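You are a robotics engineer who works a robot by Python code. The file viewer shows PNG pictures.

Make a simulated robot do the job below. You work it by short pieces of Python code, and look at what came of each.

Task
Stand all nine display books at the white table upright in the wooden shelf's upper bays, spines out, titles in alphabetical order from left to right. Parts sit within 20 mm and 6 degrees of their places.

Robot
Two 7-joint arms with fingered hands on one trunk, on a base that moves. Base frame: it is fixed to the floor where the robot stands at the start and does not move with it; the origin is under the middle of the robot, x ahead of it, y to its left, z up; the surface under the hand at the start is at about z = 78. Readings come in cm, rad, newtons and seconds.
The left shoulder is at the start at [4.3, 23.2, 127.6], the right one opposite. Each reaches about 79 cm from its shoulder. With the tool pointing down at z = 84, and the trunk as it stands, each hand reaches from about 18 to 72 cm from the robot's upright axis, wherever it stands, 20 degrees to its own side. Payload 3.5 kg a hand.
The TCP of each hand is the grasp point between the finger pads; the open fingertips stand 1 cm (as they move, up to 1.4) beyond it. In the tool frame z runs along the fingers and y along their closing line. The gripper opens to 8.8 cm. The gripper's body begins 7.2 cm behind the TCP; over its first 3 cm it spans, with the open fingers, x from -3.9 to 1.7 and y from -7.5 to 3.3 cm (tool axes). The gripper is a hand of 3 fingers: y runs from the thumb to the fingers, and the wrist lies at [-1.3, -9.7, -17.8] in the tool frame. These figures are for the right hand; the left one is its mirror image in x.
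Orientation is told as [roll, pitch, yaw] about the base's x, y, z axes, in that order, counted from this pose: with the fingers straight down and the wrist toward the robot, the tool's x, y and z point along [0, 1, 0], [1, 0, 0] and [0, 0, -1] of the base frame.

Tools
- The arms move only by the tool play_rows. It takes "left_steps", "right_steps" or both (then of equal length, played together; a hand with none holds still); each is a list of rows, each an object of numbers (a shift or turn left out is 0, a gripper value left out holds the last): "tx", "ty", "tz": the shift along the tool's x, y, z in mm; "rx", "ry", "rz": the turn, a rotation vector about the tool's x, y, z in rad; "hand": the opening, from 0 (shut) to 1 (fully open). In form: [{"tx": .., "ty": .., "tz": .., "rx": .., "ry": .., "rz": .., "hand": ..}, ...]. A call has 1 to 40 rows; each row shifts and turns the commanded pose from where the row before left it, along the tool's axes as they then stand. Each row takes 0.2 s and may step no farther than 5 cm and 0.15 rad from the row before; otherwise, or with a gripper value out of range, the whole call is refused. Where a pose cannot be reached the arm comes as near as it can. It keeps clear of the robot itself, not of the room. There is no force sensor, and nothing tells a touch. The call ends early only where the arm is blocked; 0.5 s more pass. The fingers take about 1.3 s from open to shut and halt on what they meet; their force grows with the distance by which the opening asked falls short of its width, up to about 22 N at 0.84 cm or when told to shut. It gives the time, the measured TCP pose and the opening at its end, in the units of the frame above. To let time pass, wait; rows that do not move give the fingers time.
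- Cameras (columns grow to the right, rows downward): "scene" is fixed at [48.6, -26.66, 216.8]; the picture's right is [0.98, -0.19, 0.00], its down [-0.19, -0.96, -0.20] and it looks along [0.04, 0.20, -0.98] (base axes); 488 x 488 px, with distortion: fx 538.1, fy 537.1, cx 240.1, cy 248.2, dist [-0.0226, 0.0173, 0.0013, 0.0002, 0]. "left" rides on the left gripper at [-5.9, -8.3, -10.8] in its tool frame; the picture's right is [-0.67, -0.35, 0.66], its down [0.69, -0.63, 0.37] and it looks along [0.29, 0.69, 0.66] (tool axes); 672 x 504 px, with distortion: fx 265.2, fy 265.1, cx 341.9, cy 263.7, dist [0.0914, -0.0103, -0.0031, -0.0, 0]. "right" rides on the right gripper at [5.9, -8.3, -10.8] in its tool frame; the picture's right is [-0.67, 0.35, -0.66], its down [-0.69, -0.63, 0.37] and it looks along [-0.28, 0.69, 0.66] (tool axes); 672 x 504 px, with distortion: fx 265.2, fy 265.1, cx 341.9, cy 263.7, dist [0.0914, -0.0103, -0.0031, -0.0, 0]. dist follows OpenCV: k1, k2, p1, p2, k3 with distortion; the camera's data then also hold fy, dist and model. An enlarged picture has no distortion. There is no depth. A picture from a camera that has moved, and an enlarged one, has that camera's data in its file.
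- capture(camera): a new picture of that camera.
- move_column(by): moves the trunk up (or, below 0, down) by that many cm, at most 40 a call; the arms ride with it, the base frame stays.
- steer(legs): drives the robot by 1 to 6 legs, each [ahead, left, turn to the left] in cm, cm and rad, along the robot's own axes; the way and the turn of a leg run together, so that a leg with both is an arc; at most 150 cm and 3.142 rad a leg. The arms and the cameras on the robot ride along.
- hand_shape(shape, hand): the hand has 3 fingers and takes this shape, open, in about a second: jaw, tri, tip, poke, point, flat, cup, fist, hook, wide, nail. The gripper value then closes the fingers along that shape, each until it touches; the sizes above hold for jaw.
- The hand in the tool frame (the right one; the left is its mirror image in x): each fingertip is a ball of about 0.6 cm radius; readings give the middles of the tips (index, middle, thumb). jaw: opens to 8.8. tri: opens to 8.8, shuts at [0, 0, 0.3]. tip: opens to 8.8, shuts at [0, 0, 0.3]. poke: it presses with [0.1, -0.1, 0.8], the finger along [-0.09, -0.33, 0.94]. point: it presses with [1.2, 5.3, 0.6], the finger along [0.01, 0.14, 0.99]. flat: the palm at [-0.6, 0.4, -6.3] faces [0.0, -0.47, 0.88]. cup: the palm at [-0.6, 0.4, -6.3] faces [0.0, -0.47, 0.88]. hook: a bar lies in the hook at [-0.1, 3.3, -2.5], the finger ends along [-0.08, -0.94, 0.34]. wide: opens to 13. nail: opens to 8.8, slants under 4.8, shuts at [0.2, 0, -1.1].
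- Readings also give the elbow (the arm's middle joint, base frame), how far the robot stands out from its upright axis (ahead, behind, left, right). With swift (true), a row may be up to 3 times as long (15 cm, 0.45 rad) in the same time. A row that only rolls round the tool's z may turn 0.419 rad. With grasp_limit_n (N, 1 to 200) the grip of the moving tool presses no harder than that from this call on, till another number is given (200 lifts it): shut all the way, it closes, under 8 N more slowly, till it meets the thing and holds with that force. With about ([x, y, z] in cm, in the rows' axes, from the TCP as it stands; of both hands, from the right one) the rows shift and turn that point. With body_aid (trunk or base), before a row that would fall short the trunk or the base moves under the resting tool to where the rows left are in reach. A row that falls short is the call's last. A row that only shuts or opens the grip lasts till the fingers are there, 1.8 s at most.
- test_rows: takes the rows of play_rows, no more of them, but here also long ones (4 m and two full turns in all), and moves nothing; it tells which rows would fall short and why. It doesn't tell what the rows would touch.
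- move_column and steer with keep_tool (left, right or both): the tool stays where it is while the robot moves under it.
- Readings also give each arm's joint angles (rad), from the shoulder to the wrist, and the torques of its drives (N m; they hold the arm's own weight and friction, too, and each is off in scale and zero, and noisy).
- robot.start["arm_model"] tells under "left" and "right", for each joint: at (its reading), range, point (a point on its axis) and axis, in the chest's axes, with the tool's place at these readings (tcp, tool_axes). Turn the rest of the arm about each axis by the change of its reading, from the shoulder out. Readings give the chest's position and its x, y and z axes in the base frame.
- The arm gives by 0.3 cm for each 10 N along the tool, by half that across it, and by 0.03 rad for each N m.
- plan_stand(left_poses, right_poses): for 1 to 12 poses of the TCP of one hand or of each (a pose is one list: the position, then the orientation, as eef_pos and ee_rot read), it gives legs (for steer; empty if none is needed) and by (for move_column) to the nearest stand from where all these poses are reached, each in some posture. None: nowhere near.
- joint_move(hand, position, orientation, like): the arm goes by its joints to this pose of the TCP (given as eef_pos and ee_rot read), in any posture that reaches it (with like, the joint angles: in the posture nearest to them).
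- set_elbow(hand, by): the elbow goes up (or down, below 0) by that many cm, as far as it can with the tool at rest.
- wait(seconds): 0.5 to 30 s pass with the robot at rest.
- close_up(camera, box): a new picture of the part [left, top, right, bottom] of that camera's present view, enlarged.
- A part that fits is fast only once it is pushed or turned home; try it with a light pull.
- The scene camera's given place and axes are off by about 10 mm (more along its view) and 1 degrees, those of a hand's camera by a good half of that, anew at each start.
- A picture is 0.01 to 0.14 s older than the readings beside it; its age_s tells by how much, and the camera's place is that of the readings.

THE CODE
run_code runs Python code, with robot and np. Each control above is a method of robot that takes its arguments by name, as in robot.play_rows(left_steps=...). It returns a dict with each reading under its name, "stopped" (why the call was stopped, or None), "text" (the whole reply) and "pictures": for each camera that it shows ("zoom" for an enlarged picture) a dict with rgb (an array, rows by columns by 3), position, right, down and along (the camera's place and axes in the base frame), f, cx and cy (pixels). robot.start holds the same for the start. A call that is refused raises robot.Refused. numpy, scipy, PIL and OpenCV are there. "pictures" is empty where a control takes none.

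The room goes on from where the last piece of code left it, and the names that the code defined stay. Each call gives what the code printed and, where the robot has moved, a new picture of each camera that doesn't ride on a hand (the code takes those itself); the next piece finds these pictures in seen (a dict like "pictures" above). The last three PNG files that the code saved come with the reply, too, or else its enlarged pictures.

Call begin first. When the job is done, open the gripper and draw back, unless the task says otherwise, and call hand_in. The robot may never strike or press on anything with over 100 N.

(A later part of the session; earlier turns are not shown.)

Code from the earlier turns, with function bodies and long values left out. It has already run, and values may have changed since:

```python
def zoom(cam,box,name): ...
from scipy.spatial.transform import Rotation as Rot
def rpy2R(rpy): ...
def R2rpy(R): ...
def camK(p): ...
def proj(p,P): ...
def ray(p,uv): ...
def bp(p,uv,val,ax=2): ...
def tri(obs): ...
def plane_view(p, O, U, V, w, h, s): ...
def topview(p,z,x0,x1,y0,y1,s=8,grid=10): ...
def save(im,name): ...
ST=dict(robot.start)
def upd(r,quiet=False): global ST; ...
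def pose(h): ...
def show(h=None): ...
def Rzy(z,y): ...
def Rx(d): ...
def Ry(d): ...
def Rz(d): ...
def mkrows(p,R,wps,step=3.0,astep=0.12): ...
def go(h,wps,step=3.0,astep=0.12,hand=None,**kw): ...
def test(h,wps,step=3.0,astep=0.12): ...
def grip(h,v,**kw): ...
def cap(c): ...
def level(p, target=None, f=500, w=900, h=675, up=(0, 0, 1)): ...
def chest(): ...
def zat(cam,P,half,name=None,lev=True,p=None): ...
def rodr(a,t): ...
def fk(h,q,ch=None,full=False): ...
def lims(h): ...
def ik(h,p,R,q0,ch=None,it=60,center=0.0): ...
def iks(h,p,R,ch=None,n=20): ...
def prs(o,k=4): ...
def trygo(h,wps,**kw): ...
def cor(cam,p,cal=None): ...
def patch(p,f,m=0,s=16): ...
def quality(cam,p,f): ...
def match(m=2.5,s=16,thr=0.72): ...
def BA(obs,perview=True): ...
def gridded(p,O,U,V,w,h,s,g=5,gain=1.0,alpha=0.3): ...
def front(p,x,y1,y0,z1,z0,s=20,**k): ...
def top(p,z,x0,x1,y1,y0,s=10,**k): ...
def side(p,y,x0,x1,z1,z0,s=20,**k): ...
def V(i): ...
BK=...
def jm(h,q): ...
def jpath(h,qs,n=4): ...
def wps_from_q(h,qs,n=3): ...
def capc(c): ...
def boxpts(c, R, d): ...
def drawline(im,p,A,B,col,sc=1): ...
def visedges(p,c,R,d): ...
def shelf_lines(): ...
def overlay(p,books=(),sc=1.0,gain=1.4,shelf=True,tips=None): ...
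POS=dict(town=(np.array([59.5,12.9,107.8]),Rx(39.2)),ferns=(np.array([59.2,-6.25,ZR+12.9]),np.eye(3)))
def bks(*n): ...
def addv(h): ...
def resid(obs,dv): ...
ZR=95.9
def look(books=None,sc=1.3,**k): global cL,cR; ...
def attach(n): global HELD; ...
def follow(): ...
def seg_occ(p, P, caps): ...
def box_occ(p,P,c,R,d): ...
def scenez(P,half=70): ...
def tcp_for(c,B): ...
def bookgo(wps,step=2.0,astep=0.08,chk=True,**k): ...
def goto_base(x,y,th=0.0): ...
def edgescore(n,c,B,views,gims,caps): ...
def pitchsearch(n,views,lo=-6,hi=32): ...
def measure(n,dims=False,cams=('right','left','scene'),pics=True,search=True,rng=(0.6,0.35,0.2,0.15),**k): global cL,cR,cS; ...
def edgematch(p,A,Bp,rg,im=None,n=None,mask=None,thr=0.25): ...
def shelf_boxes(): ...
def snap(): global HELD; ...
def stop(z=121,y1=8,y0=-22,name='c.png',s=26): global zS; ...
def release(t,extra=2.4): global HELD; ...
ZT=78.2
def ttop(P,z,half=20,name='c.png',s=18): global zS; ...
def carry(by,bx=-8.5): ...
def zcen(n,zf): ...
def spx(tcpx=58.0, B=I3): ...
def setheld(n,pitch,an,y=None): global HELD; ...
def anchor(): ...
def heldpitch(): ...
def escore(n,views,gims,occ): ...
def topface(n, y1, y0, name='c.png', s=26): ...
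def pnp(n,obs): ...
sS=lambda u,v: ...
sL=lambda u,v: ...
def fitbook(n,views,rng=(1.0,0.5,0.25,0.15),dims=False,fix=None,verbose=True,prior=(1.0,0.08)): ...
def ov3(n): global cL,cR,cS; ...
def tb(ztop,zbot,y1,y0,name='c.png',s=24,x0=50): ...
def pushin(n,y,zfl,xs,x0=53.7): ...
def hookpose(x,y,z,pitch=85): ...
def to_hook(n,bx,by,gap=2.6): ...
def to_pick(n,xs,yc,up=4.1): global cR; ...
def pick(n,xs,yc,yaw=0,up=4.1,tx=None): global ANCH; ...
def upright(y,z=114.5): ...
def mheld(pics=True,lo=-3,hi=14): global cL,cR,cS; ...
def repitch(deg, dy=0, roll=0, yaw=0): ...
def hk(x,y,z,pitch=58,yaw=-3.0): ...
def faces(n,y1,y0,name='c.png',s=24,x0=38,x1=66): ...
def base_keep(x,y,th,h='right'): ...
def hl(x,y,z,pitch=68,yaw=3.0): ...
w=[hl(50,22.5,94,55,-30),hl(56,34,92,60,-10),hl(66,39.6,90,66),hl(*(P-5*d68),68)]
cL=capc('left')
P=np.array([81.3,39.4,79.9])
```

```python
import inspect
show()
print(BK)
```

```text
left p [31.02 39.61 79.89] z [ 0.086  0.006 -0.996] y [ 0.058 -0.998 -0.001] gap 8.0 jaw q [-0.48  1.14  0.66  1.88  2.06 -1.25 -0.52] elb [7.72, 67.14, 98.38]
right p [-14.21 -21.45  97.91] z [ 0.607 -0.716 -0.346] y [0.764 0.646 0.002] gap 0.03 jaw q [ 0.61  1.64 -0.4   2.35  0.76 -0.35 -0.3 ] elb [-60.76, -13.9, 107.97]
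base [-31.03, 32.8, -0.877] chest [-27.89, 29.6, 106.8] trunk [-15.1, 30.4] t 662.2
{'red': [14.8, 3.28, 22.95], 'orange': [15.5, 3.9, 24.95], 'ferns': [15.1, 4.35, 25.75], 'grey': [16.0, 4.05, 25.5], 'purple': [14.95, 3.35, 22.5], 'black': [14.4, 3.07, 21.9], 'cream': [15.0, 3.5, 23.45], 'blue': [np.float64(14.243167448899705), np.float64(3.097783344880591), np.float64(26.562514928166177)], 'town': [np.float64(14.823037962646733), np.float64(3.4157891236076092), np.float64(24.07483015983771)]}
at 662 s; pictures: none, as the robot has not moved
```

```python
trygo('left',[hl(30.0,39.4,79.9,85,3.0)+(0.5,)])
show('left')
trygo('left',[hl(31.0,39.4,80.0,85,3.0)+(0.5,),hl(31.5,39.4,84,85,3.0)+(1.0,),hl(29,39.4,96,80,3.0)+(2.5,)])
show()
print(ST['left_fingertips'])
save(ttop([24,39],ZT+3.0,18,name=None,s=22),'c.png')
```

```text
left p [30.12 39.26 79.94] z [ 0.086  0.005 -0.996] y [ 0.05  -0.999 -0.001] gap 8.25 jaw q [-0.5   1.13  0.67  1.92  2.05 -1.25 -0.51] elb [7.67, 67.51, 98.71]
base [-31.03, 32.8, -0.877] chest [-27.9, 29.6, 106.8] trunk [-15.1, 30.4] t 663.3
left p [28.85 39.61 95.85] z [ 0.176  0.002 -0.984] y [ 0.051 -0.999  0.007] gap 8.25 jaw q [-0.72  1.24  1.22  2.04  2.31 -1.48 -0.25] elb [6.96, 69.27, 105.12]
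right p [-14.23 -21.6   97.77] z [ 0.607 -0.716 -0.345] y [0.763 0.647 0.   ] gap 0.03 jaw q [ 0.61  1.64 -0.4   2.35  0.76 -0.35 -0.3 ] elb [-61.16, -13.79, 107.98]
base [-31.03, 32.8, -0.877] chest [-27.9, 29.61, 106.8] trunk [-15.1, 30.4] t 666.2
[[-0.42, 4.8, 0.13], [0.89, 4.93, 0.33], [0.08, -5.01, 0.09]]
at 666 s; pictures: scene, c.png
```

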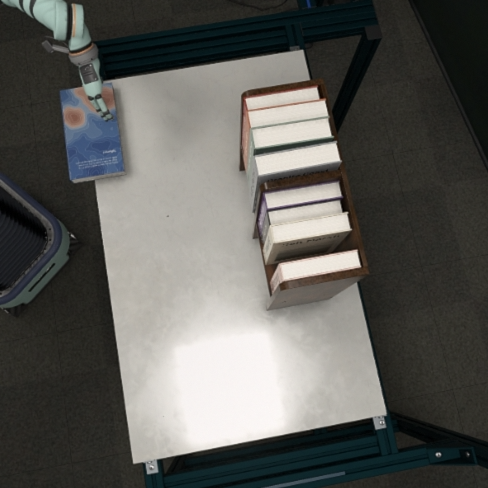

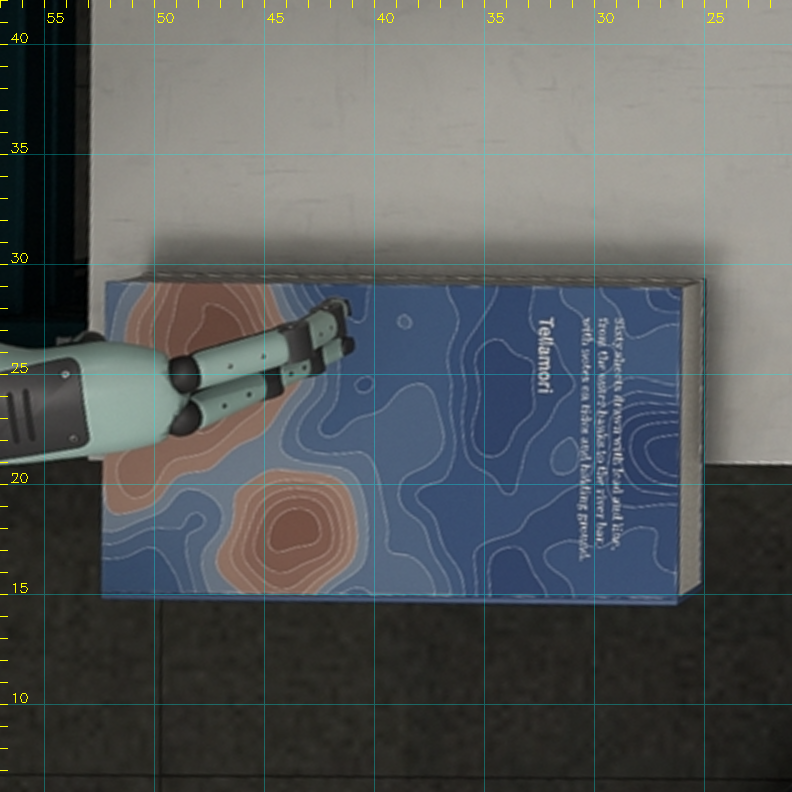

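```python
upd(robot.move_column(by=8.0));show()
qo=[0.39,2.19,0.23,2.45,-2.07,0.72,-2.05]
print(fk('left',np.array(qo)))
print([ (j['range']) for j in robot.start['arm_model']['left']['joints']] if 'joints' in robot.start['arm_model']['left'] else robot.start['arm_model']['left'])
```

```text
left p [ 28.98  39.38 103.85] z [ 0.174  0.006 -0.985] y [ 0.052 -0.999  0.003] gap 8.25 jaw q [-0.64  1.33  1.03  1.98  2.24 -1.47 -0.22] elb [8.0, 69.5, 113.13]
right p [-14.2  -21.6  105.84] z [ 0.606 -0.716 -0.346] y [0.763 0.647 0.   ] gap 0.03 jaw q [ 0.83  1.57 -0.75  2.24  0.74 -0.31 -0.34] elb [-61.11, -13.23, 116.63]
base [-31.04, 32.81, -0.877] chest [-30.07, 31.92, 115.16] trunk [-23.1, 22.4] t 667.8
(array([ 11.08962617,  13.73331981, 118.90935099]), array([[ 0.92880091,  0.33403881,  0.16013103],
       [ 0.37003486, -0.81492926, -0.44608901],
       [-0.01850624,  0.47352865, -0.88056652]]))
{'at': [2.03558, 1.26851, -0.95278, 2.26806, -2.11394, 2.18463, -2.40663], 'range': [[-1.15192, 2.96706], [-0.40143, 2.56563], [-2.56563, 2.56563], [0.03491, 2.51327], [-2.86234, 2.86234], [-2.86234, 2.86234], [-3.00197, 3.00197]], 'point': [[3.77, 17.29, 0.11], [5.54, 23.18, 2.87], [10.11, 29.61, 7.27], [21.75, 42.65, 19.41], [22.91, 33.98, 23.36], [21.66, 14.91, 26.91], [25.18, 14.91, 22.69]], 'axis': [[0.0005, -0.9553, -0.2956], [-0.4498, -0.2642, 0.8531], [-0.5056, -0.7121, -0.4871], [0.7932, -0.1615, -0.5871], [0.0644, 0.981, -0.1829], [0.1261, 0.6425, 0.7559], [-0.6399, 0.0, 0.7685]], 'slides': [False, False, False, False, False, False, False], 'tcp': [32.2, 13.64, 9.62], 'tool_axes': [[-0.0001, 1.0, 0.0], [0.9988, 0.0001, 0.0485], [0.0485, 0.0, -0.9988]]}
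at 668 s; pictures: scene
```

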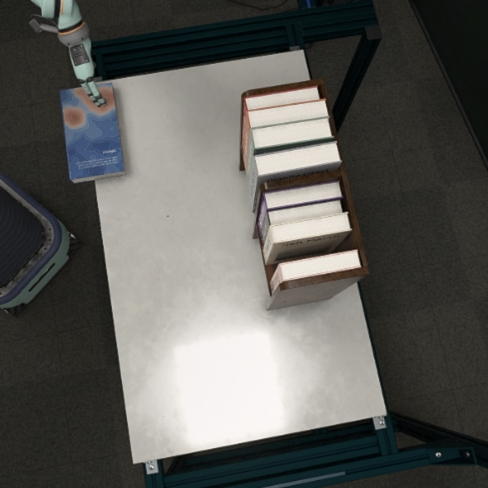

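```python
R0_=np.array([[0,1,0],[1,0,0],[0,0,-1.]])
p,R=pose('left');print(ST['left_ee_rot'],Rot.from_matrix(R@R0_.T).as_euler('xyz'))
w=wps_from_q('left',[qo],n=12)
for a in w: print(a[0].round(1),a[1][:,2].round(2))
print(test('left',w))
```

```text
[0.175, -0.003, -1.519] [ 0.175 -0.003 -1.519]
[ 34.   36.6 106.4] [ 0.55  0.04 -0.84]
[ 37.8  33.1 111.6] [ 0.85  0.01 -0.53]
[ 39.   28.8 118.6] [ 0.99 -0.09 -0.11]
[ 36.8  24.1 126.1] [ 0.91 -0.25  0.32]
[ 31.3  19.6 132.4] [ 0.62 -0.42  0.66]
[ 23.4  15.7 135.9] [ 0.18 -0.57  0.8 ]
[ 15.   13.  135.9] [-0.28 -0.66  0.7 ]
[  8.1  11.5 132.8] [-0.62 -0.69  0.37]
[  4.2  11.1 127.7] [-0.75 -0.66 -0.07]
[  3.8  11.6 122.6] [-0.62 -0.6  -0.51]
[  6.6  12.5 119.2] [-0.28 -0.52 -0.81]
[ 11.1  13.7 118.9] [ 0.16 -0.45 -0.88]
every row is in reach
left fingertips at the last pose, as now bent (base frame): [[12.1, 9.5, 121.0], [13.4, 9.9, 121.0], [9.2, 17.8, 116.4]]
at 668 s; pictures: scene
```

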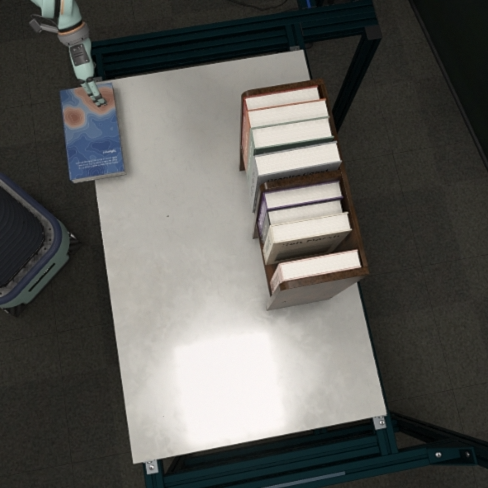

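```python
go('left',w,step=4,astep=0.14);show()
bt=ST['robot x, y, heading'][2]
upd(robot.steer(legs=[[0,0,float(-bt)]]));show()
print({k:v for k,v in ST.items() if 'stands' in k or 'out' in k})
```

```text
left p [ 10.86  13.89 118.84] z [ 0.158 -0.444 -0.882] y [ 0.331 -0.818  0.471] gap 8.25 jaw q [-0.08  2.03  0.75  2.44 -2.14  0.93 -2.19] elb [13.53, 57.57, 129.79]
right p [-14.31 -21.53 105.8 ] z [ 0.607 -0.716 -0.345] y [0.763 0.647 0.   ] gap 0.03 jaw q [ 0.81  1.56 -0.74  2.24  0.72 -0.31 -0.34] elb [-60.67, -13.13, 116.52]
base [-31.03, 32.8, -0.877] chest [-30.21, 32.09, 115.55] trunk [-23.1, 22.4] t 678.6
left p [ 10.54  52.78 118.86] z [ 0.445 -0.159 -0.881] y [ 0.841 -0.265  0.472] gap 8.25 jaw q [-0.08  2.03  0.75  2.44 -2.14  0.93 -2.18] elb [-21.86, 83.3, 129.44]
right p [ 21.71  10.93 105.91] z [ 0.939  0.011 -0.345] y [-0.011  1.     0.001] gap 0.03 jaw q [ 0.81  1.56 -0.74  2.24  0.73 -0.31 -0.34] elb [-14.51, -19.71, 116.6]
base [-31.0, 32.73, 0.001] chest [-29.76, 32.94, 115.5] trunk [-23.2, 22.2] t 681.4
{'stands out': [54.0, 25.1, 57.3, 59.3], 'left hand out of reach, approached as far as the arm can': "row 1 (row 1: the arm would meet the robot's body; short by 10.4 cm and 0.0 rad)", "left joints allow a turn about the tool's z of": [0.349, -1.745], "right joints allow a turn about the tool's z of": [1.571, -4.712], 'right hand out of reach, approached as far as the arm can': 'row 3 (row 3: joint 4 at its end (1 is at the shoulder); short by 2.3 cm and 0.0 rad)'}
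at 681 s; pictures: scene
```

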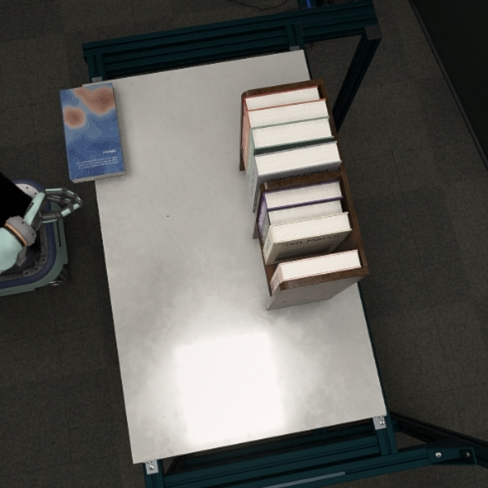

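```python
cL=capc('left');cR=capc('right')
save(cL['rgb'],'a.png');save(cR['rgb'],'b.png')
print(cL['position'],cL['along'],cR['position'],cR['along'])
```

```text
[ -2.10305054  51.0226587  124.41751195] [ 0.96305196 -0.04313543 -0.26583878] [  9.90259692   2.707704   104.75317831] [0.71649674 0.69639918 0.04075049]
at 681 s; pictures: a.png, b.png
```

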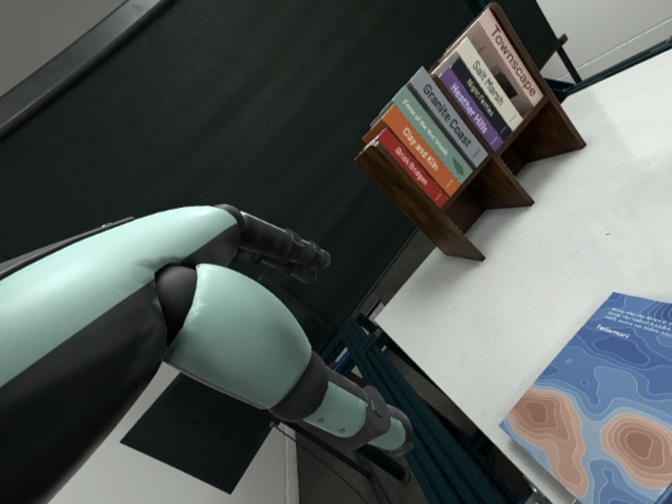

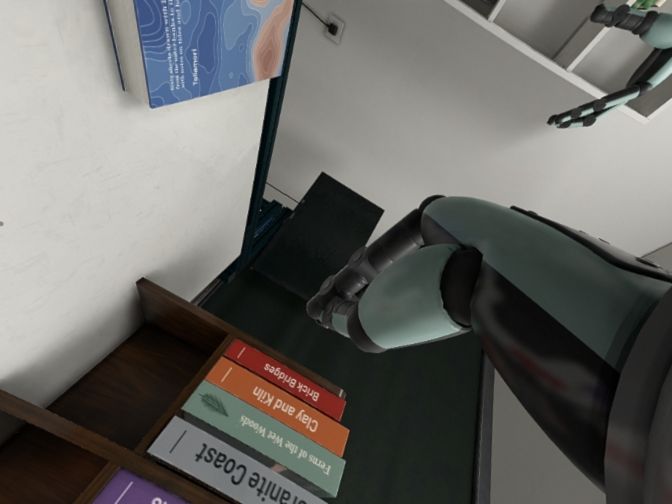

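```python
cR1=cR
goto_base(-42,38);show()
cR2=capc('right');save(np.hstack([cR1['rgb'],cR2['rgb']]),'b.png')
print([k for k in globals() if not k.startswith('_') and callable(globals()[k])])
```

```text
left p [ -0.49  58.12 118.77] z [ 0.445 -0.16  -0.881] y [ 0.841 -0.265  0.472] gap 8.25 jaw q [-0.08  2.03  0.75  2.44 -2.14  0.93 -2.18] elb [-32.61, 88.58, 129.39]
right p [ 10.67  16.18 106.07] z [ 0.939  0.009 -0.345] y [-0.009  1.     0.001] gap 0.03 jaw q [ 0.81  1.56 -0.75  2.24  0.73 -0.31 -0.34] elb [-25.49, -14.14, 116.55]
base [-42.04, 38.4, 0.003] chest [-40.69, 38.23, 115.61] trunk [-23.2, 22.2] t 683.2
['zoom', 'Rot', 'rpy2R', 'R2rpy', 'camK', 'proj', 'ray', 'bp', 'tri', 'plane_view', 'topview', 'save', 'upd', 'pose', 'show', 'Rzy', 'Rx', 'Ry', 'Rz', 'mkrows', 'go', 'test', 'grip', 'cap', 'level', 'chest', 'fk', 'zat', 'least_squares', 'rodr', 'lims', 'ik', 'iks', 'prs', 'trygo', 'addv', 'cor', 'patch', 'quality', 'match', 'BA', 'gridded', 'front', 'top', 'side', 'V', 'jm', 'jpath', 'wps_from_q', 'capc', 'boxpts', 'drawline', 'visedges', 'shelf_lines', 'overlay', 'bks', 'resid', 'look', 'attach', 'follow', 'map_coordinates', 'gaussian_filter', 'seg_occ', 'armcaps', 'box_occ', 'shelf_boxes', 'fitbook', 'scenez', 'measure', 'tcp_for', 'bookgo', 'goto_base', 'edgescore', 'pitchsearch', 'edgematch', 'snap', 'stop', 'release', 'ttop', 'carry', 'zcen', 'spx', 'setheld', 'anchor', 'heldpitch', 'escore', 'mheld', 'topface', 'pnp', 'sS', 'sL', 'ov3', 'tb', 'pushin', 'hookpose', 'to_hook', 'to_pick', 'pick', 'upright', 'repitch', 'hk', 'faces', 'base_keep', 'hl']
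at 683 s; pictures: scene, b.png
```

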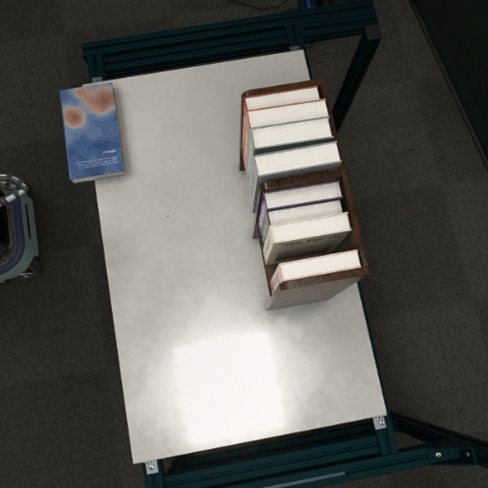

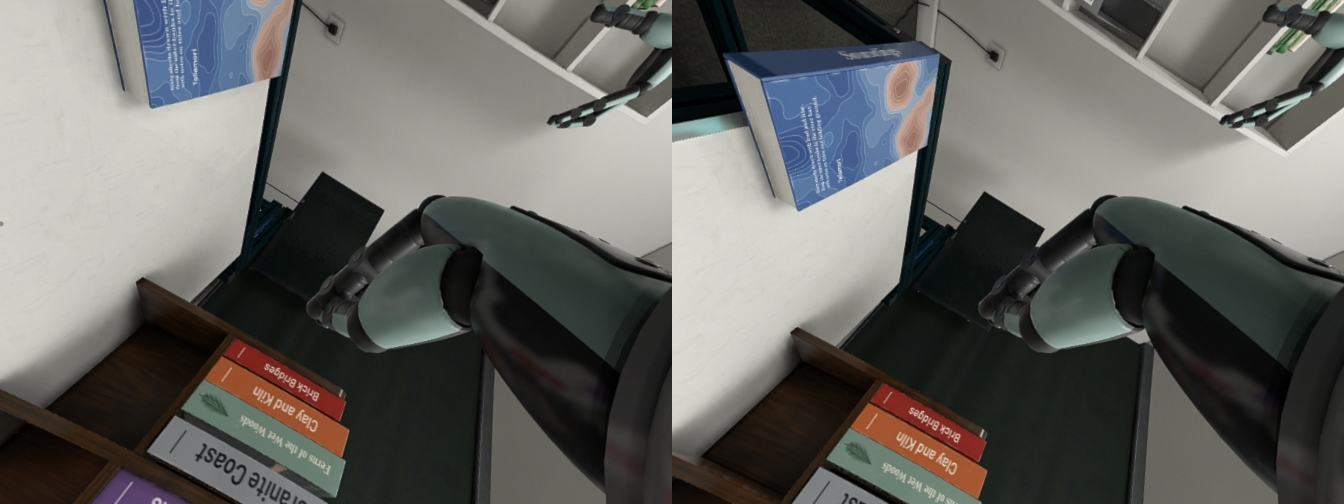

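```python
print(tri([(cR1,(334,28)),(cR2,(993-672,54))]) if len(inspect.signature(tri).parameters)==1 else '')
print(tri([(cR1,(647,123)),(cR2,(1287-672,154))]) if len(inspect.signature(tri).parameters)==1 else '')
```

```text
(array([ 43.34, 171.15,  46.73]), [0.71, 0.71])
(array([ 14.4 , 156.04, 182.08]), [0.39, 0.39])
at 683 s; pictures: none, as the robot has not moved
```

```python
BK['blue']=[14.4,3.0,26.2]
to_pick('blue',14.75,39.2,up=4.9)
show()
save(cR['rgb'],'a.png')
```

```text
right p [ 9.53 34.12 79.5 ] z [ 1.    -0.002 -0.004] y [ 0.004 -0.002  1.   ] gap 6.93 jaw q [-0.11  0.2  -0.16  1.78  0.06  0.96 -0.47] elb [-35.92, 29.0, 77.46]
base [-35.77, 58.72, -0.005] chest [-31.65, 58.51, 107.0] trunk [-15.3, 30.1] t 694.7
left p [  5.26  78.2  110.97] z [ 0.441 -0.164 -0.882] y [ 0.84  -0.271  0.471] gap 8.25 jaw q [ 0.09  1.9   0.85  2.51 -2.1   1.15 -2.32] elb [-23.65, 109.99, 117.58]
right p [ 9.53 34.12 79.5 ] z [ 1.    -0.002 -0.004] y [ 0.004 -0.002  1.   ] gap 6.93 jaw q [-0.11  0.2  -0.16  1.78  0.06  0.96 -0.47] elb [-35.92, 29.0, 77.46]
base [-35.77, 58.72, -0.005] chest [-31.65, 58.51, 107.0] trunk [-15.3, 30.1] t 694.7
at 695 s; pictures: scene, c.png, a.png
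```

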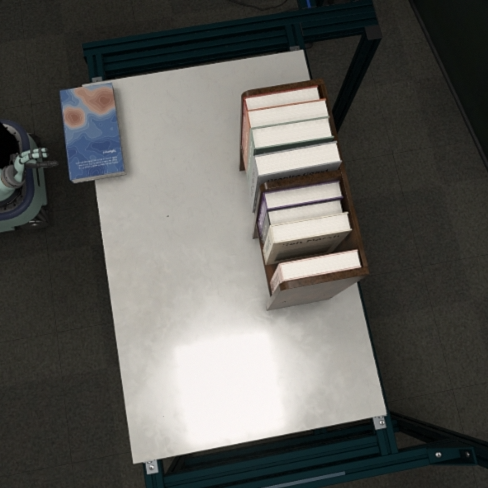

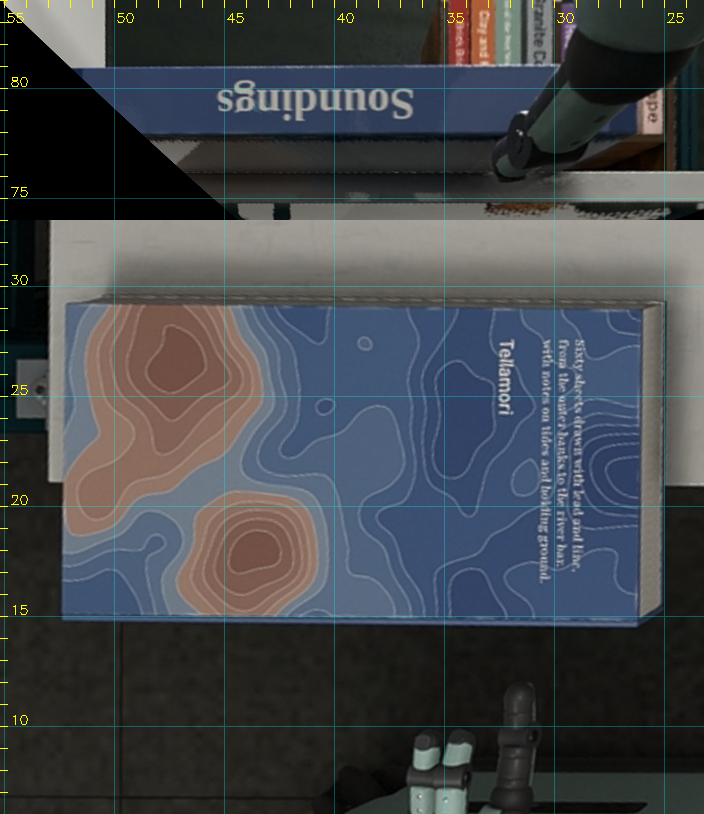

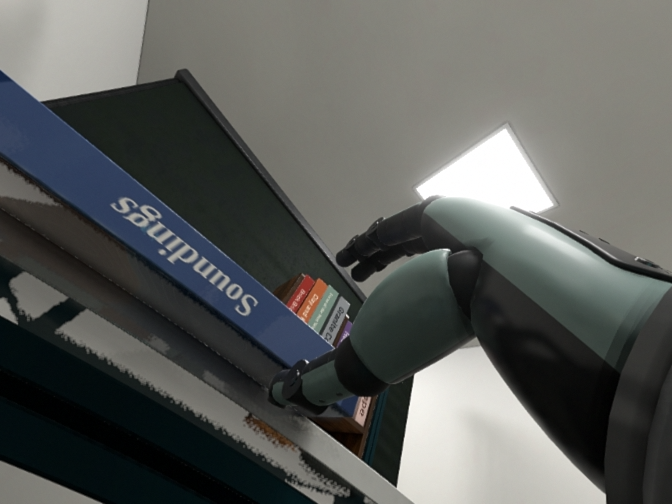

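```python
pick('blue',14.75,39.2,0,up=4.9,tx=18.9)
show('right')
cR=capc('right');save(overlay(cR,bks('blue'),1.0,shelf=False),'a.png')
```

```text
2.29 [[0.5, 1.73, 0.29], [-0.83, 1.79, 0.27], [0.02, -2.02, 0.15]] [18.9, 34.57, 79.68]
blue c [13.65 39.23 85.29] rpy deg [86.15  1.76  0.27] d [14.4  3.  26.2] shift [-0.07  0.02 -0.14] [-3.7  1.8  0.3] n [54, 67, 121] inl 0.94
 in hand: spine centre [ 4.69 -0.35 -4.18] pitch -0.2
2.09 [[0.52, 1.58, 0.28], [-0.83, 1.81, 0.24], [-0.07, -2.09, 0.15]] anchor [4.14983623 4.62997175] [4.1842866  4.69679866]
right p [17.87 34.58 85.66] z [1.    0.009 0.002] y [-0.002  0.003  1.   ] gap 2.09 jaw q [ 0.13  0.2  -0.09  1.8   0.24  0.67 -0.47] elb [-28.49, 28.75, 76.29]
base [-35.77, 58.72, -0.005] chest [-31.65, 58.53, 107.03] trunk [-15.3, 30.1] t 701.6
at 702 s; pictures: scene, a.png
```

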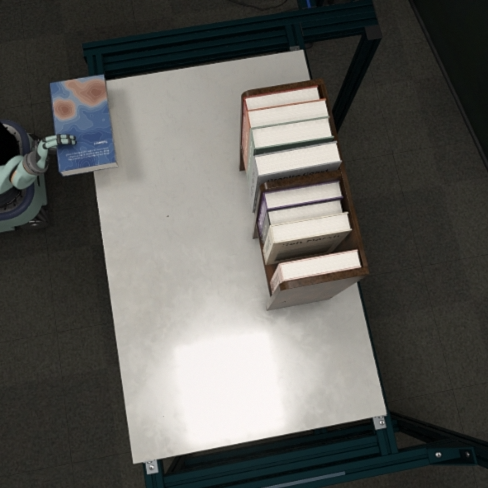

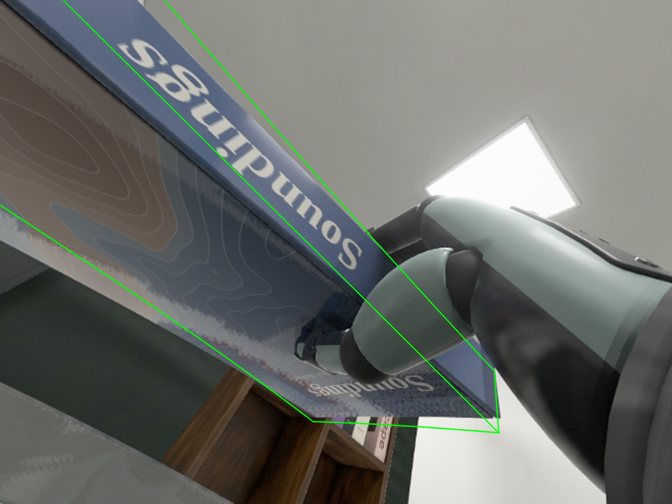

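```python
upd(robot.wait(seconds=1.0));print(ST['right_finger_gap'],ST['right_fingertips'])
cR_=capc('right');save(np.hstack([cR['rgb'],cR_['rgb']]),'a.png')
cL=capc('left');save(overlay(cL,bks('blue'),1.3,shelf=False),'b.png')
```

```text
2.07 [[0.52, 1.58, 0.28], [-0.95, 1.7, 0.34], [0.09, -2.05, 0.3]]
at 703 s; pictures: scene, a.png, b.png
```

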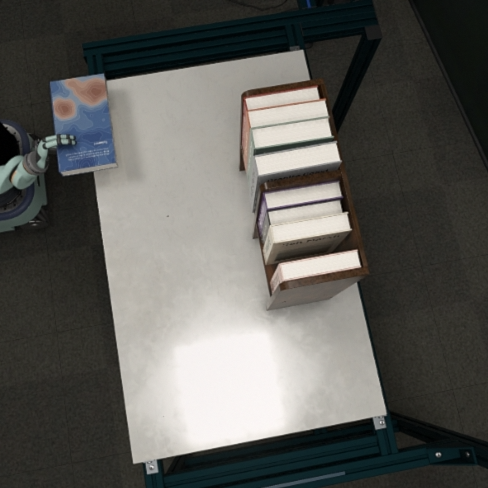

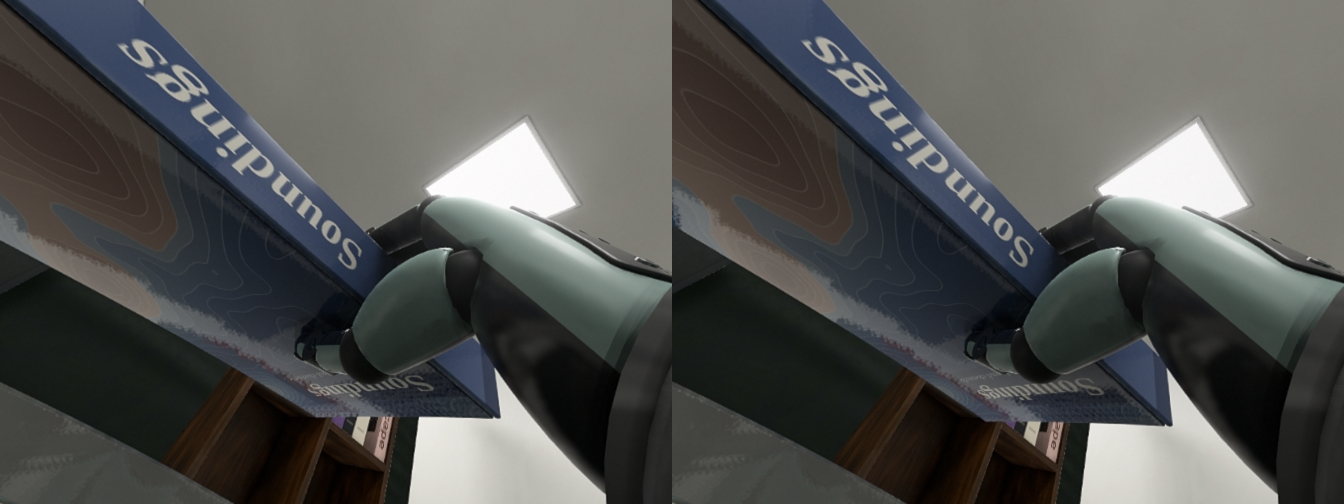

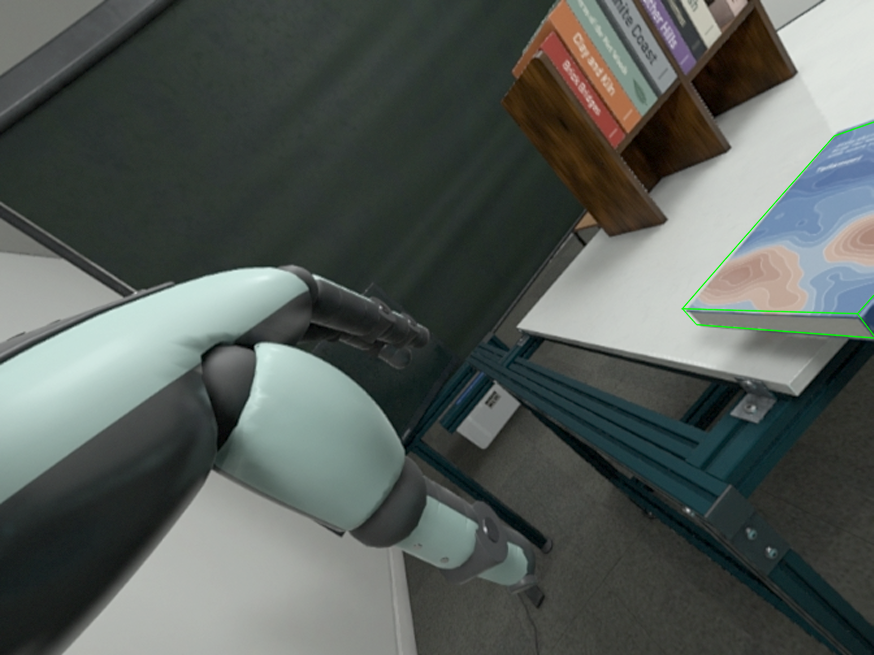

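```python
carry(0.0,-8.5)
print(ST['right_finger_gap'],ST['right_fingertips'])
cR=capc('right');save(overlay(cR,bks('blue'),1.0,shelf=False),'a.png')
show()
```

```text
right p [ 16.87  37.82 113.55] z [ 1.     0.002 -0.001] y [0.001 0.002 1.   ] gap 2.07 jaw q [ 0.3  -0.06  0.06  2.21  0.13 -0.17 -0.12] elb [-23.37, 36.58, 86.17]
base [-35.78, 58.72, -0.005] chest [-34.94, 58.68, 115.46] trunk [-23.2, 22.2] t 706.4
right p [ 43.81 -20.8  113.8 ] z [1.    0.    0.002] y [-0.002  0.     1.   ] gap 2.11 jaw q [ 0.3  -0.06  0.06  2.22  0.13 -0.17 -0.12] elb [3.87, -22.03, 85.97]
base [-8.93, -0.12, -0.001] chest [-7.8, -0.18, 115.44] trunk [-23.2, 22.2] t 710.6
2.11 [[0.52, 1.58, 0.28], [-0.94, 1.66, 0.29], [0.11, -2.14, 0.26]]
left p [ 32.4   19.59 118.8 ] z [ 0.44  -0.166 -0.883] y [ 0.841 -0.268  0.47 ] gap 8.25 jaw q [ 0.31  2.13  0.33  2.46 -2.09  0.79 -2.09] elb [-1.15, 48.85, 132.09]
right p [ 43.81 -20.8  113.8 ] z [1.    0.    0.002] y [-0.002  0.     1.   ] gap 2.11 jaw q [ 0.3  -0.06  0.06  2.22  0.13 -0.17 -0.12] elb [3.87, -22.03, 85.97]
base [-8.93, -0.12, -0.001] chest [-7.8, -0.18, 115.44] trunk [-23.2, 22.2] t 710.6
at 711 s; pictures: scene, a.png
```

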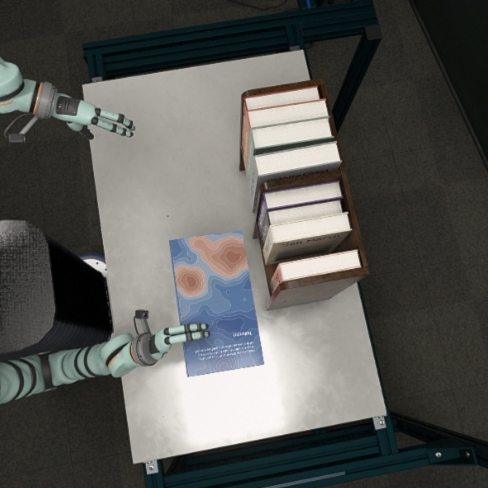

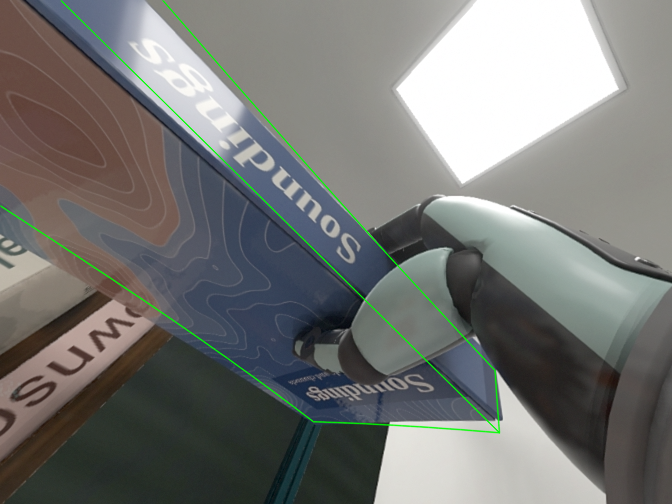

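```python
upright(-9.8,117.0)
show('right');print(ST['right_finger_gap'],ST['right_fingertips'])
mheld()
faces('blue',3,-19,x0=36,x1=66)
```

```text
right p [ 45.07  -9.77 117.02] z [1.    0.006 0.001] y [-0.006  1.     0.007] gap 2.11 jaw q [ 0.94  0.95 -0.52  2.28  0.65 -0.92 -0.41] elb [17.99, -44.16, 105.93]
base [-8.94, -0.12, -0.001] chest [-7.75, -0.23, 115.44] trunk [-23.2, 22.2] t 716.0
2.11 [[0.44, 1.69, 0.23], [-0.94, 1.66, 0.29], [0.11, -2.14, 0.26]]
search 4.8 [(186, [0.3, 4.0, -0.6]), (292, [-0.3, 4.7, -0.7]), (292, [-0.3, 4.8, -0.7])]
blue c [ 40.41 -10.21 112.51] rpy [-0.35  4.81 -0.68] in-hand pitch 4.9 anchor [4.26 4.89] y -0.44 low z near 99.46 far 98.25 top z near 125.57 far 124.36
at 716 s; pictures: scene, a.png, b.png, c.png
```

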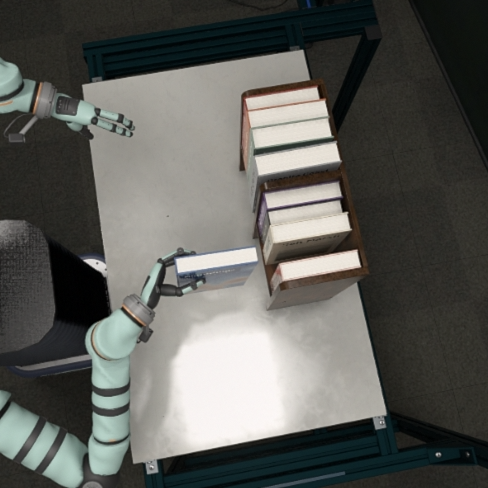

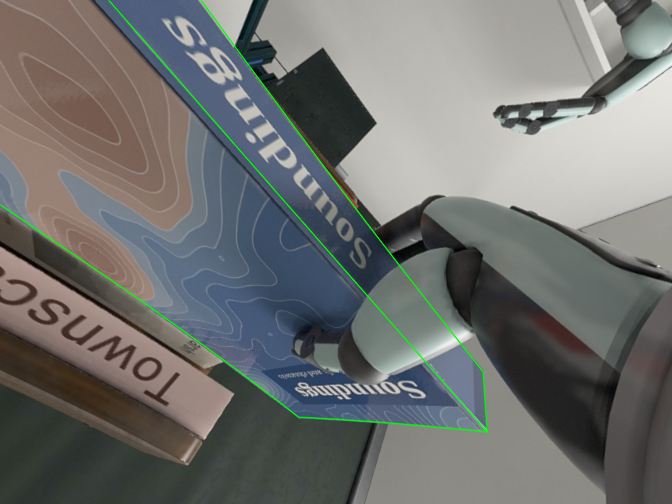

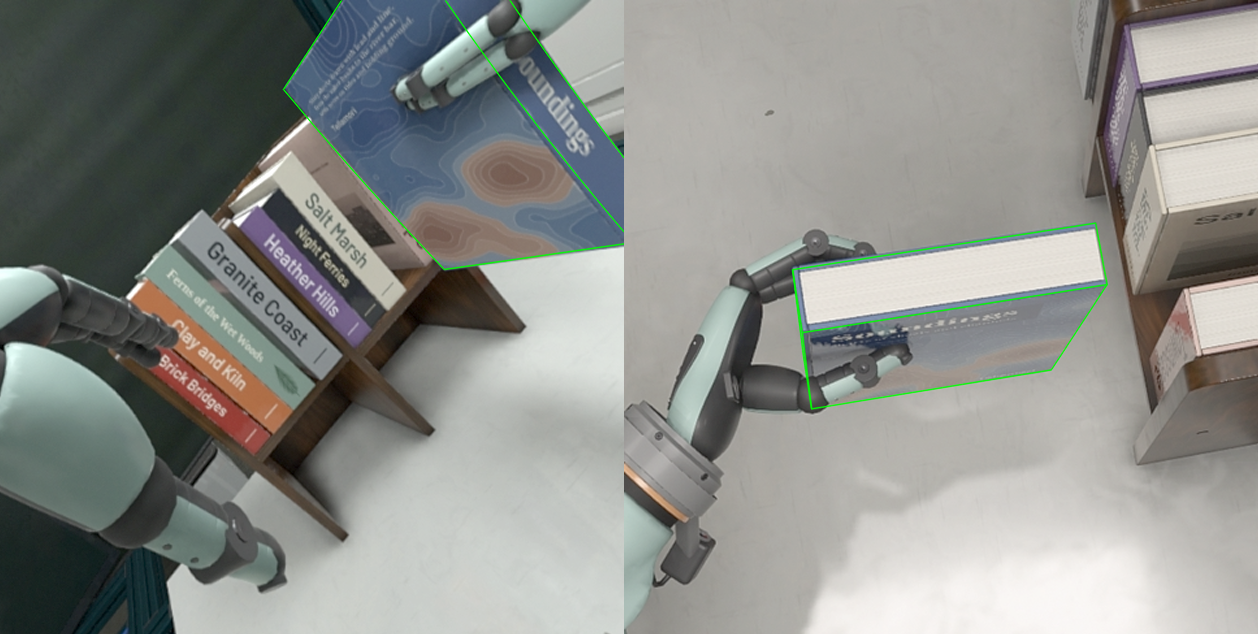

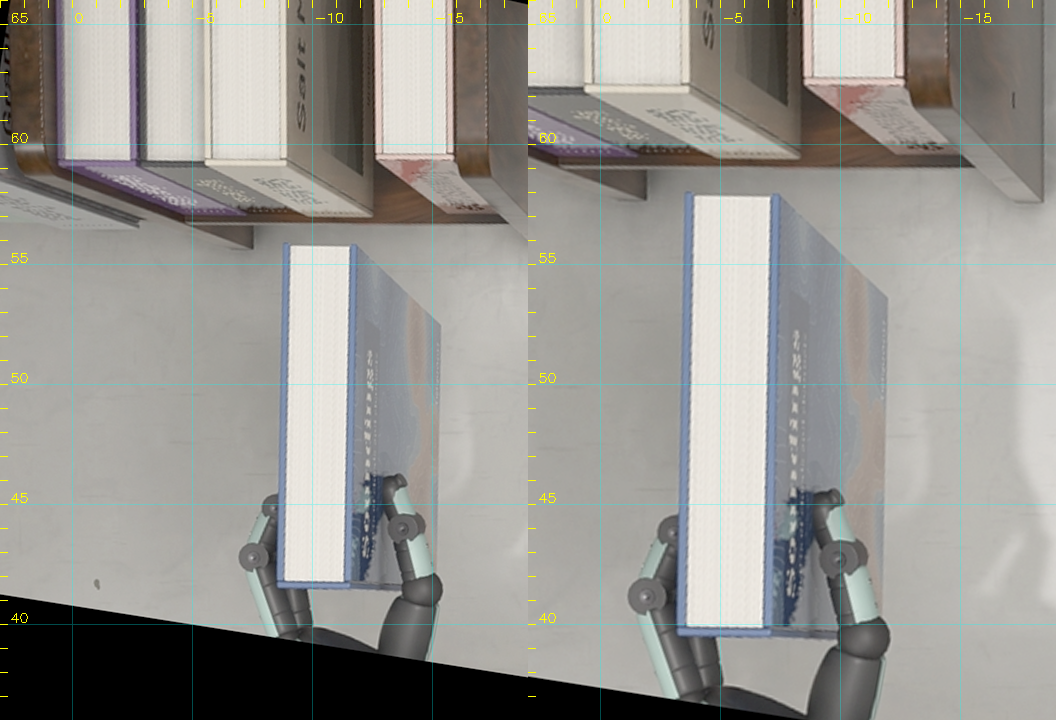

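```python
BK['blue']=[14.35,3.07,26.2]
z0=zcen('blue',ZR);print(z0)
bookgo([([42.6,-10.08,z0+2.8],Ry(4.5),0.8)],astep=0.03)
upd(robot.wait(seconds=0.6));follow()
show('right');print(POS['blue'][0])
faces('blue',-2,-18,x0=39,x1=66,s=30)
tb(119.6,95.9,-2,-18,name='b.png',s=30,x0=52)
```

```text
109.0
right p [ 47.04  -9.67 116.42] z [1.    0.015 0.004] y [-0.015  1.     0.007] gap 2.11 jaw q [ 0.96  0.93 -0.55  2.2   0.62 -0.84 -0.47] elb [18.41, -43.84, 106.1]
base [-8.94, -0.12, -0.001] chest [-7.87, -0.18, 115.5] trunk [-23.2, 22.2] t 718.2
[ 42.39890412 -10.14929715 111.89128602]
at 718 s; pictures: scene, c.png, b.png
```

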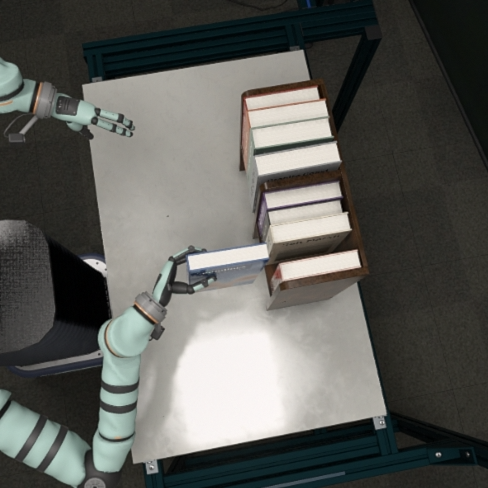

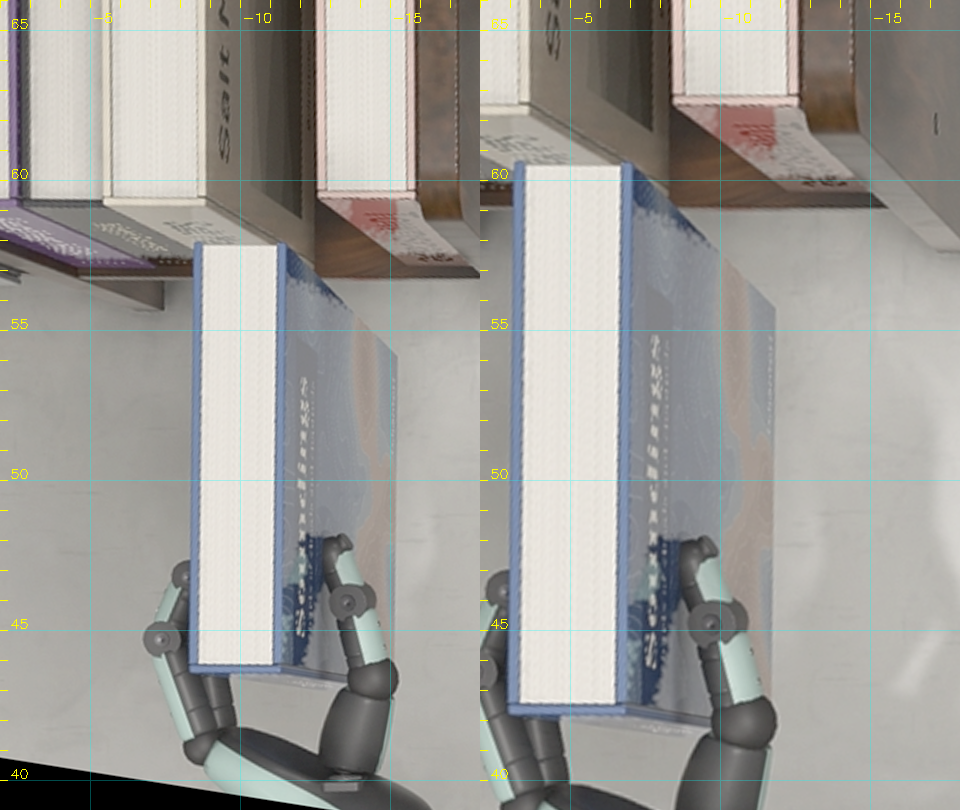

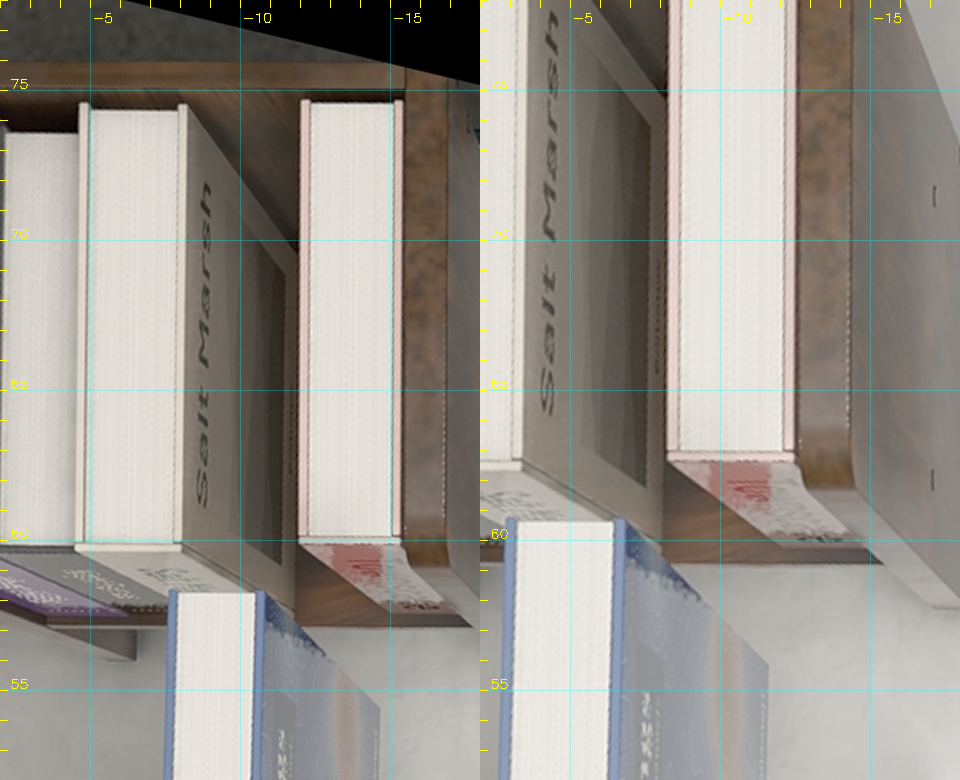

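```python
follow();c,B=POS['blue'];print(c,Rot.from_matrix(B).as_euler('xyz',degrees=True))
POS['blue']=(np.array([c[0],-10.04,c[2]]),Rz(-0.5)@Rx(-0.7)@Ry(4.6));attach('blue')
bookgo([([42.9,-10.03,z0+2.8],Ry(4.3),0.5)],astep=0.02)
upd(robot.wait(seconds=0.6));follow()
show('right');c,B=POS['blue'];print(c,Rot.from_matrix(B).as_euler('xyz',degrees=True))
faces('blue',-2,-18,x0=39,x1=66,s=30)
```

```text
[ 42.39890412 -10.14929715 111.89128602] [-0.34404372  4.63517546 -0.16985678]
right p [ 47.7   -9.7  116.36] z [1.    0.022 0.012] y [-0.022  1.     0.018] gap 2.12 jaw q [ 0.95  0.93 -0.55  2.17  0.61 -0.8  -0.48] elb [18.51, -43.54, 105.57]
base [-8.94, -0.12, -0.001] chest [-7.86, -0.18, 115.5] trunk [-23.2, 22.2] t 719.5
[ 43.09683801 -10.05118416 111.79124846] [-0.05908197  4.156918   -0.11187635]
at 719 s; pictures: scene, c.png
```

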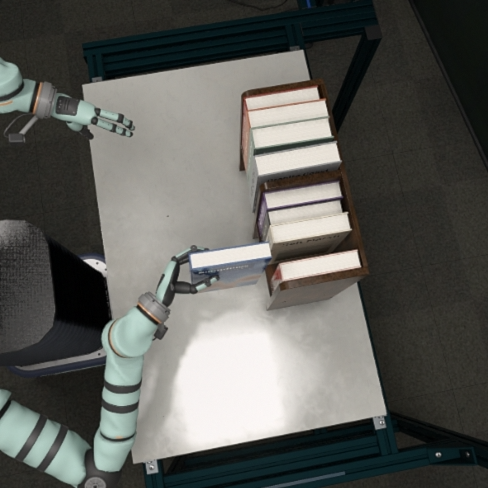

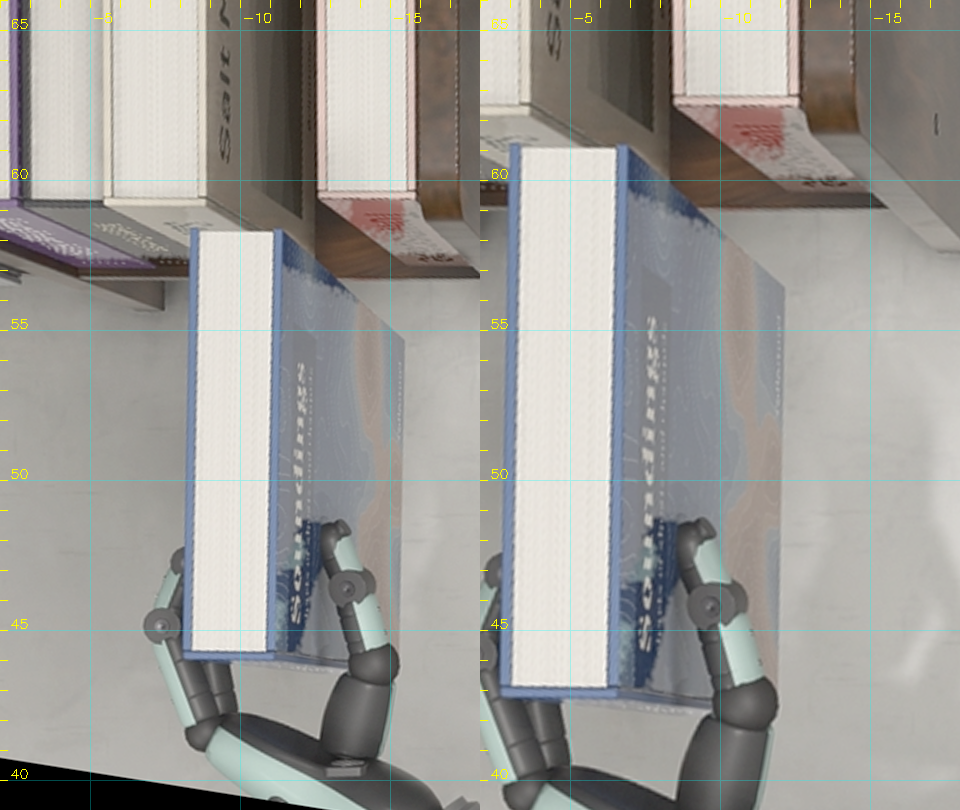

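```python
follow();c,B=POS['blue']
POS['blue']=(np.array([c[0]-0.1,-10.02,c[2]]),Rz(-0.9)@Rx(-1.65)@Ry(4.2));attach('blue')
bookgo([([43.0,-10.03,z0+2.8],Ry(4.2),0.5)],astep=0.012)
upd(robot.wait(seconds=1.0));follow()
show('right');c,B=POS['blue'];print(c,Rot.from_matrix(B).as_euler('xyz',degrees=True));print(ST['right_fingertips'])
faces('blue',-2,-18,x0=39,x1=66,s=30)
```

```text
right p [ 47.58  -9.85 116.37] z [0.999 0.035 0.011] y [-0.035  0.998  0.047] gap 2.16 jaw q [ 0.93  0.92 -0.54  2.17  0.6  -0.76 -0.48] elb [18.04, -43.71, 105.58]
base [-8.94, -0.12, -0.001] chest [-7.87, -0.18, 115.5] trunk [-23.2, 22.2] t 721.3
[ 42.87217831 -10.09901042 111.80162698] [ 0.00824072  4.32016065 -0.15095042]
[[0.51, 1.65, 0.29], [-0.88, 1.81, 0.21], [-0.06, -2.04, 0.19]]
at 721 s; pictures: scene, c.png
```

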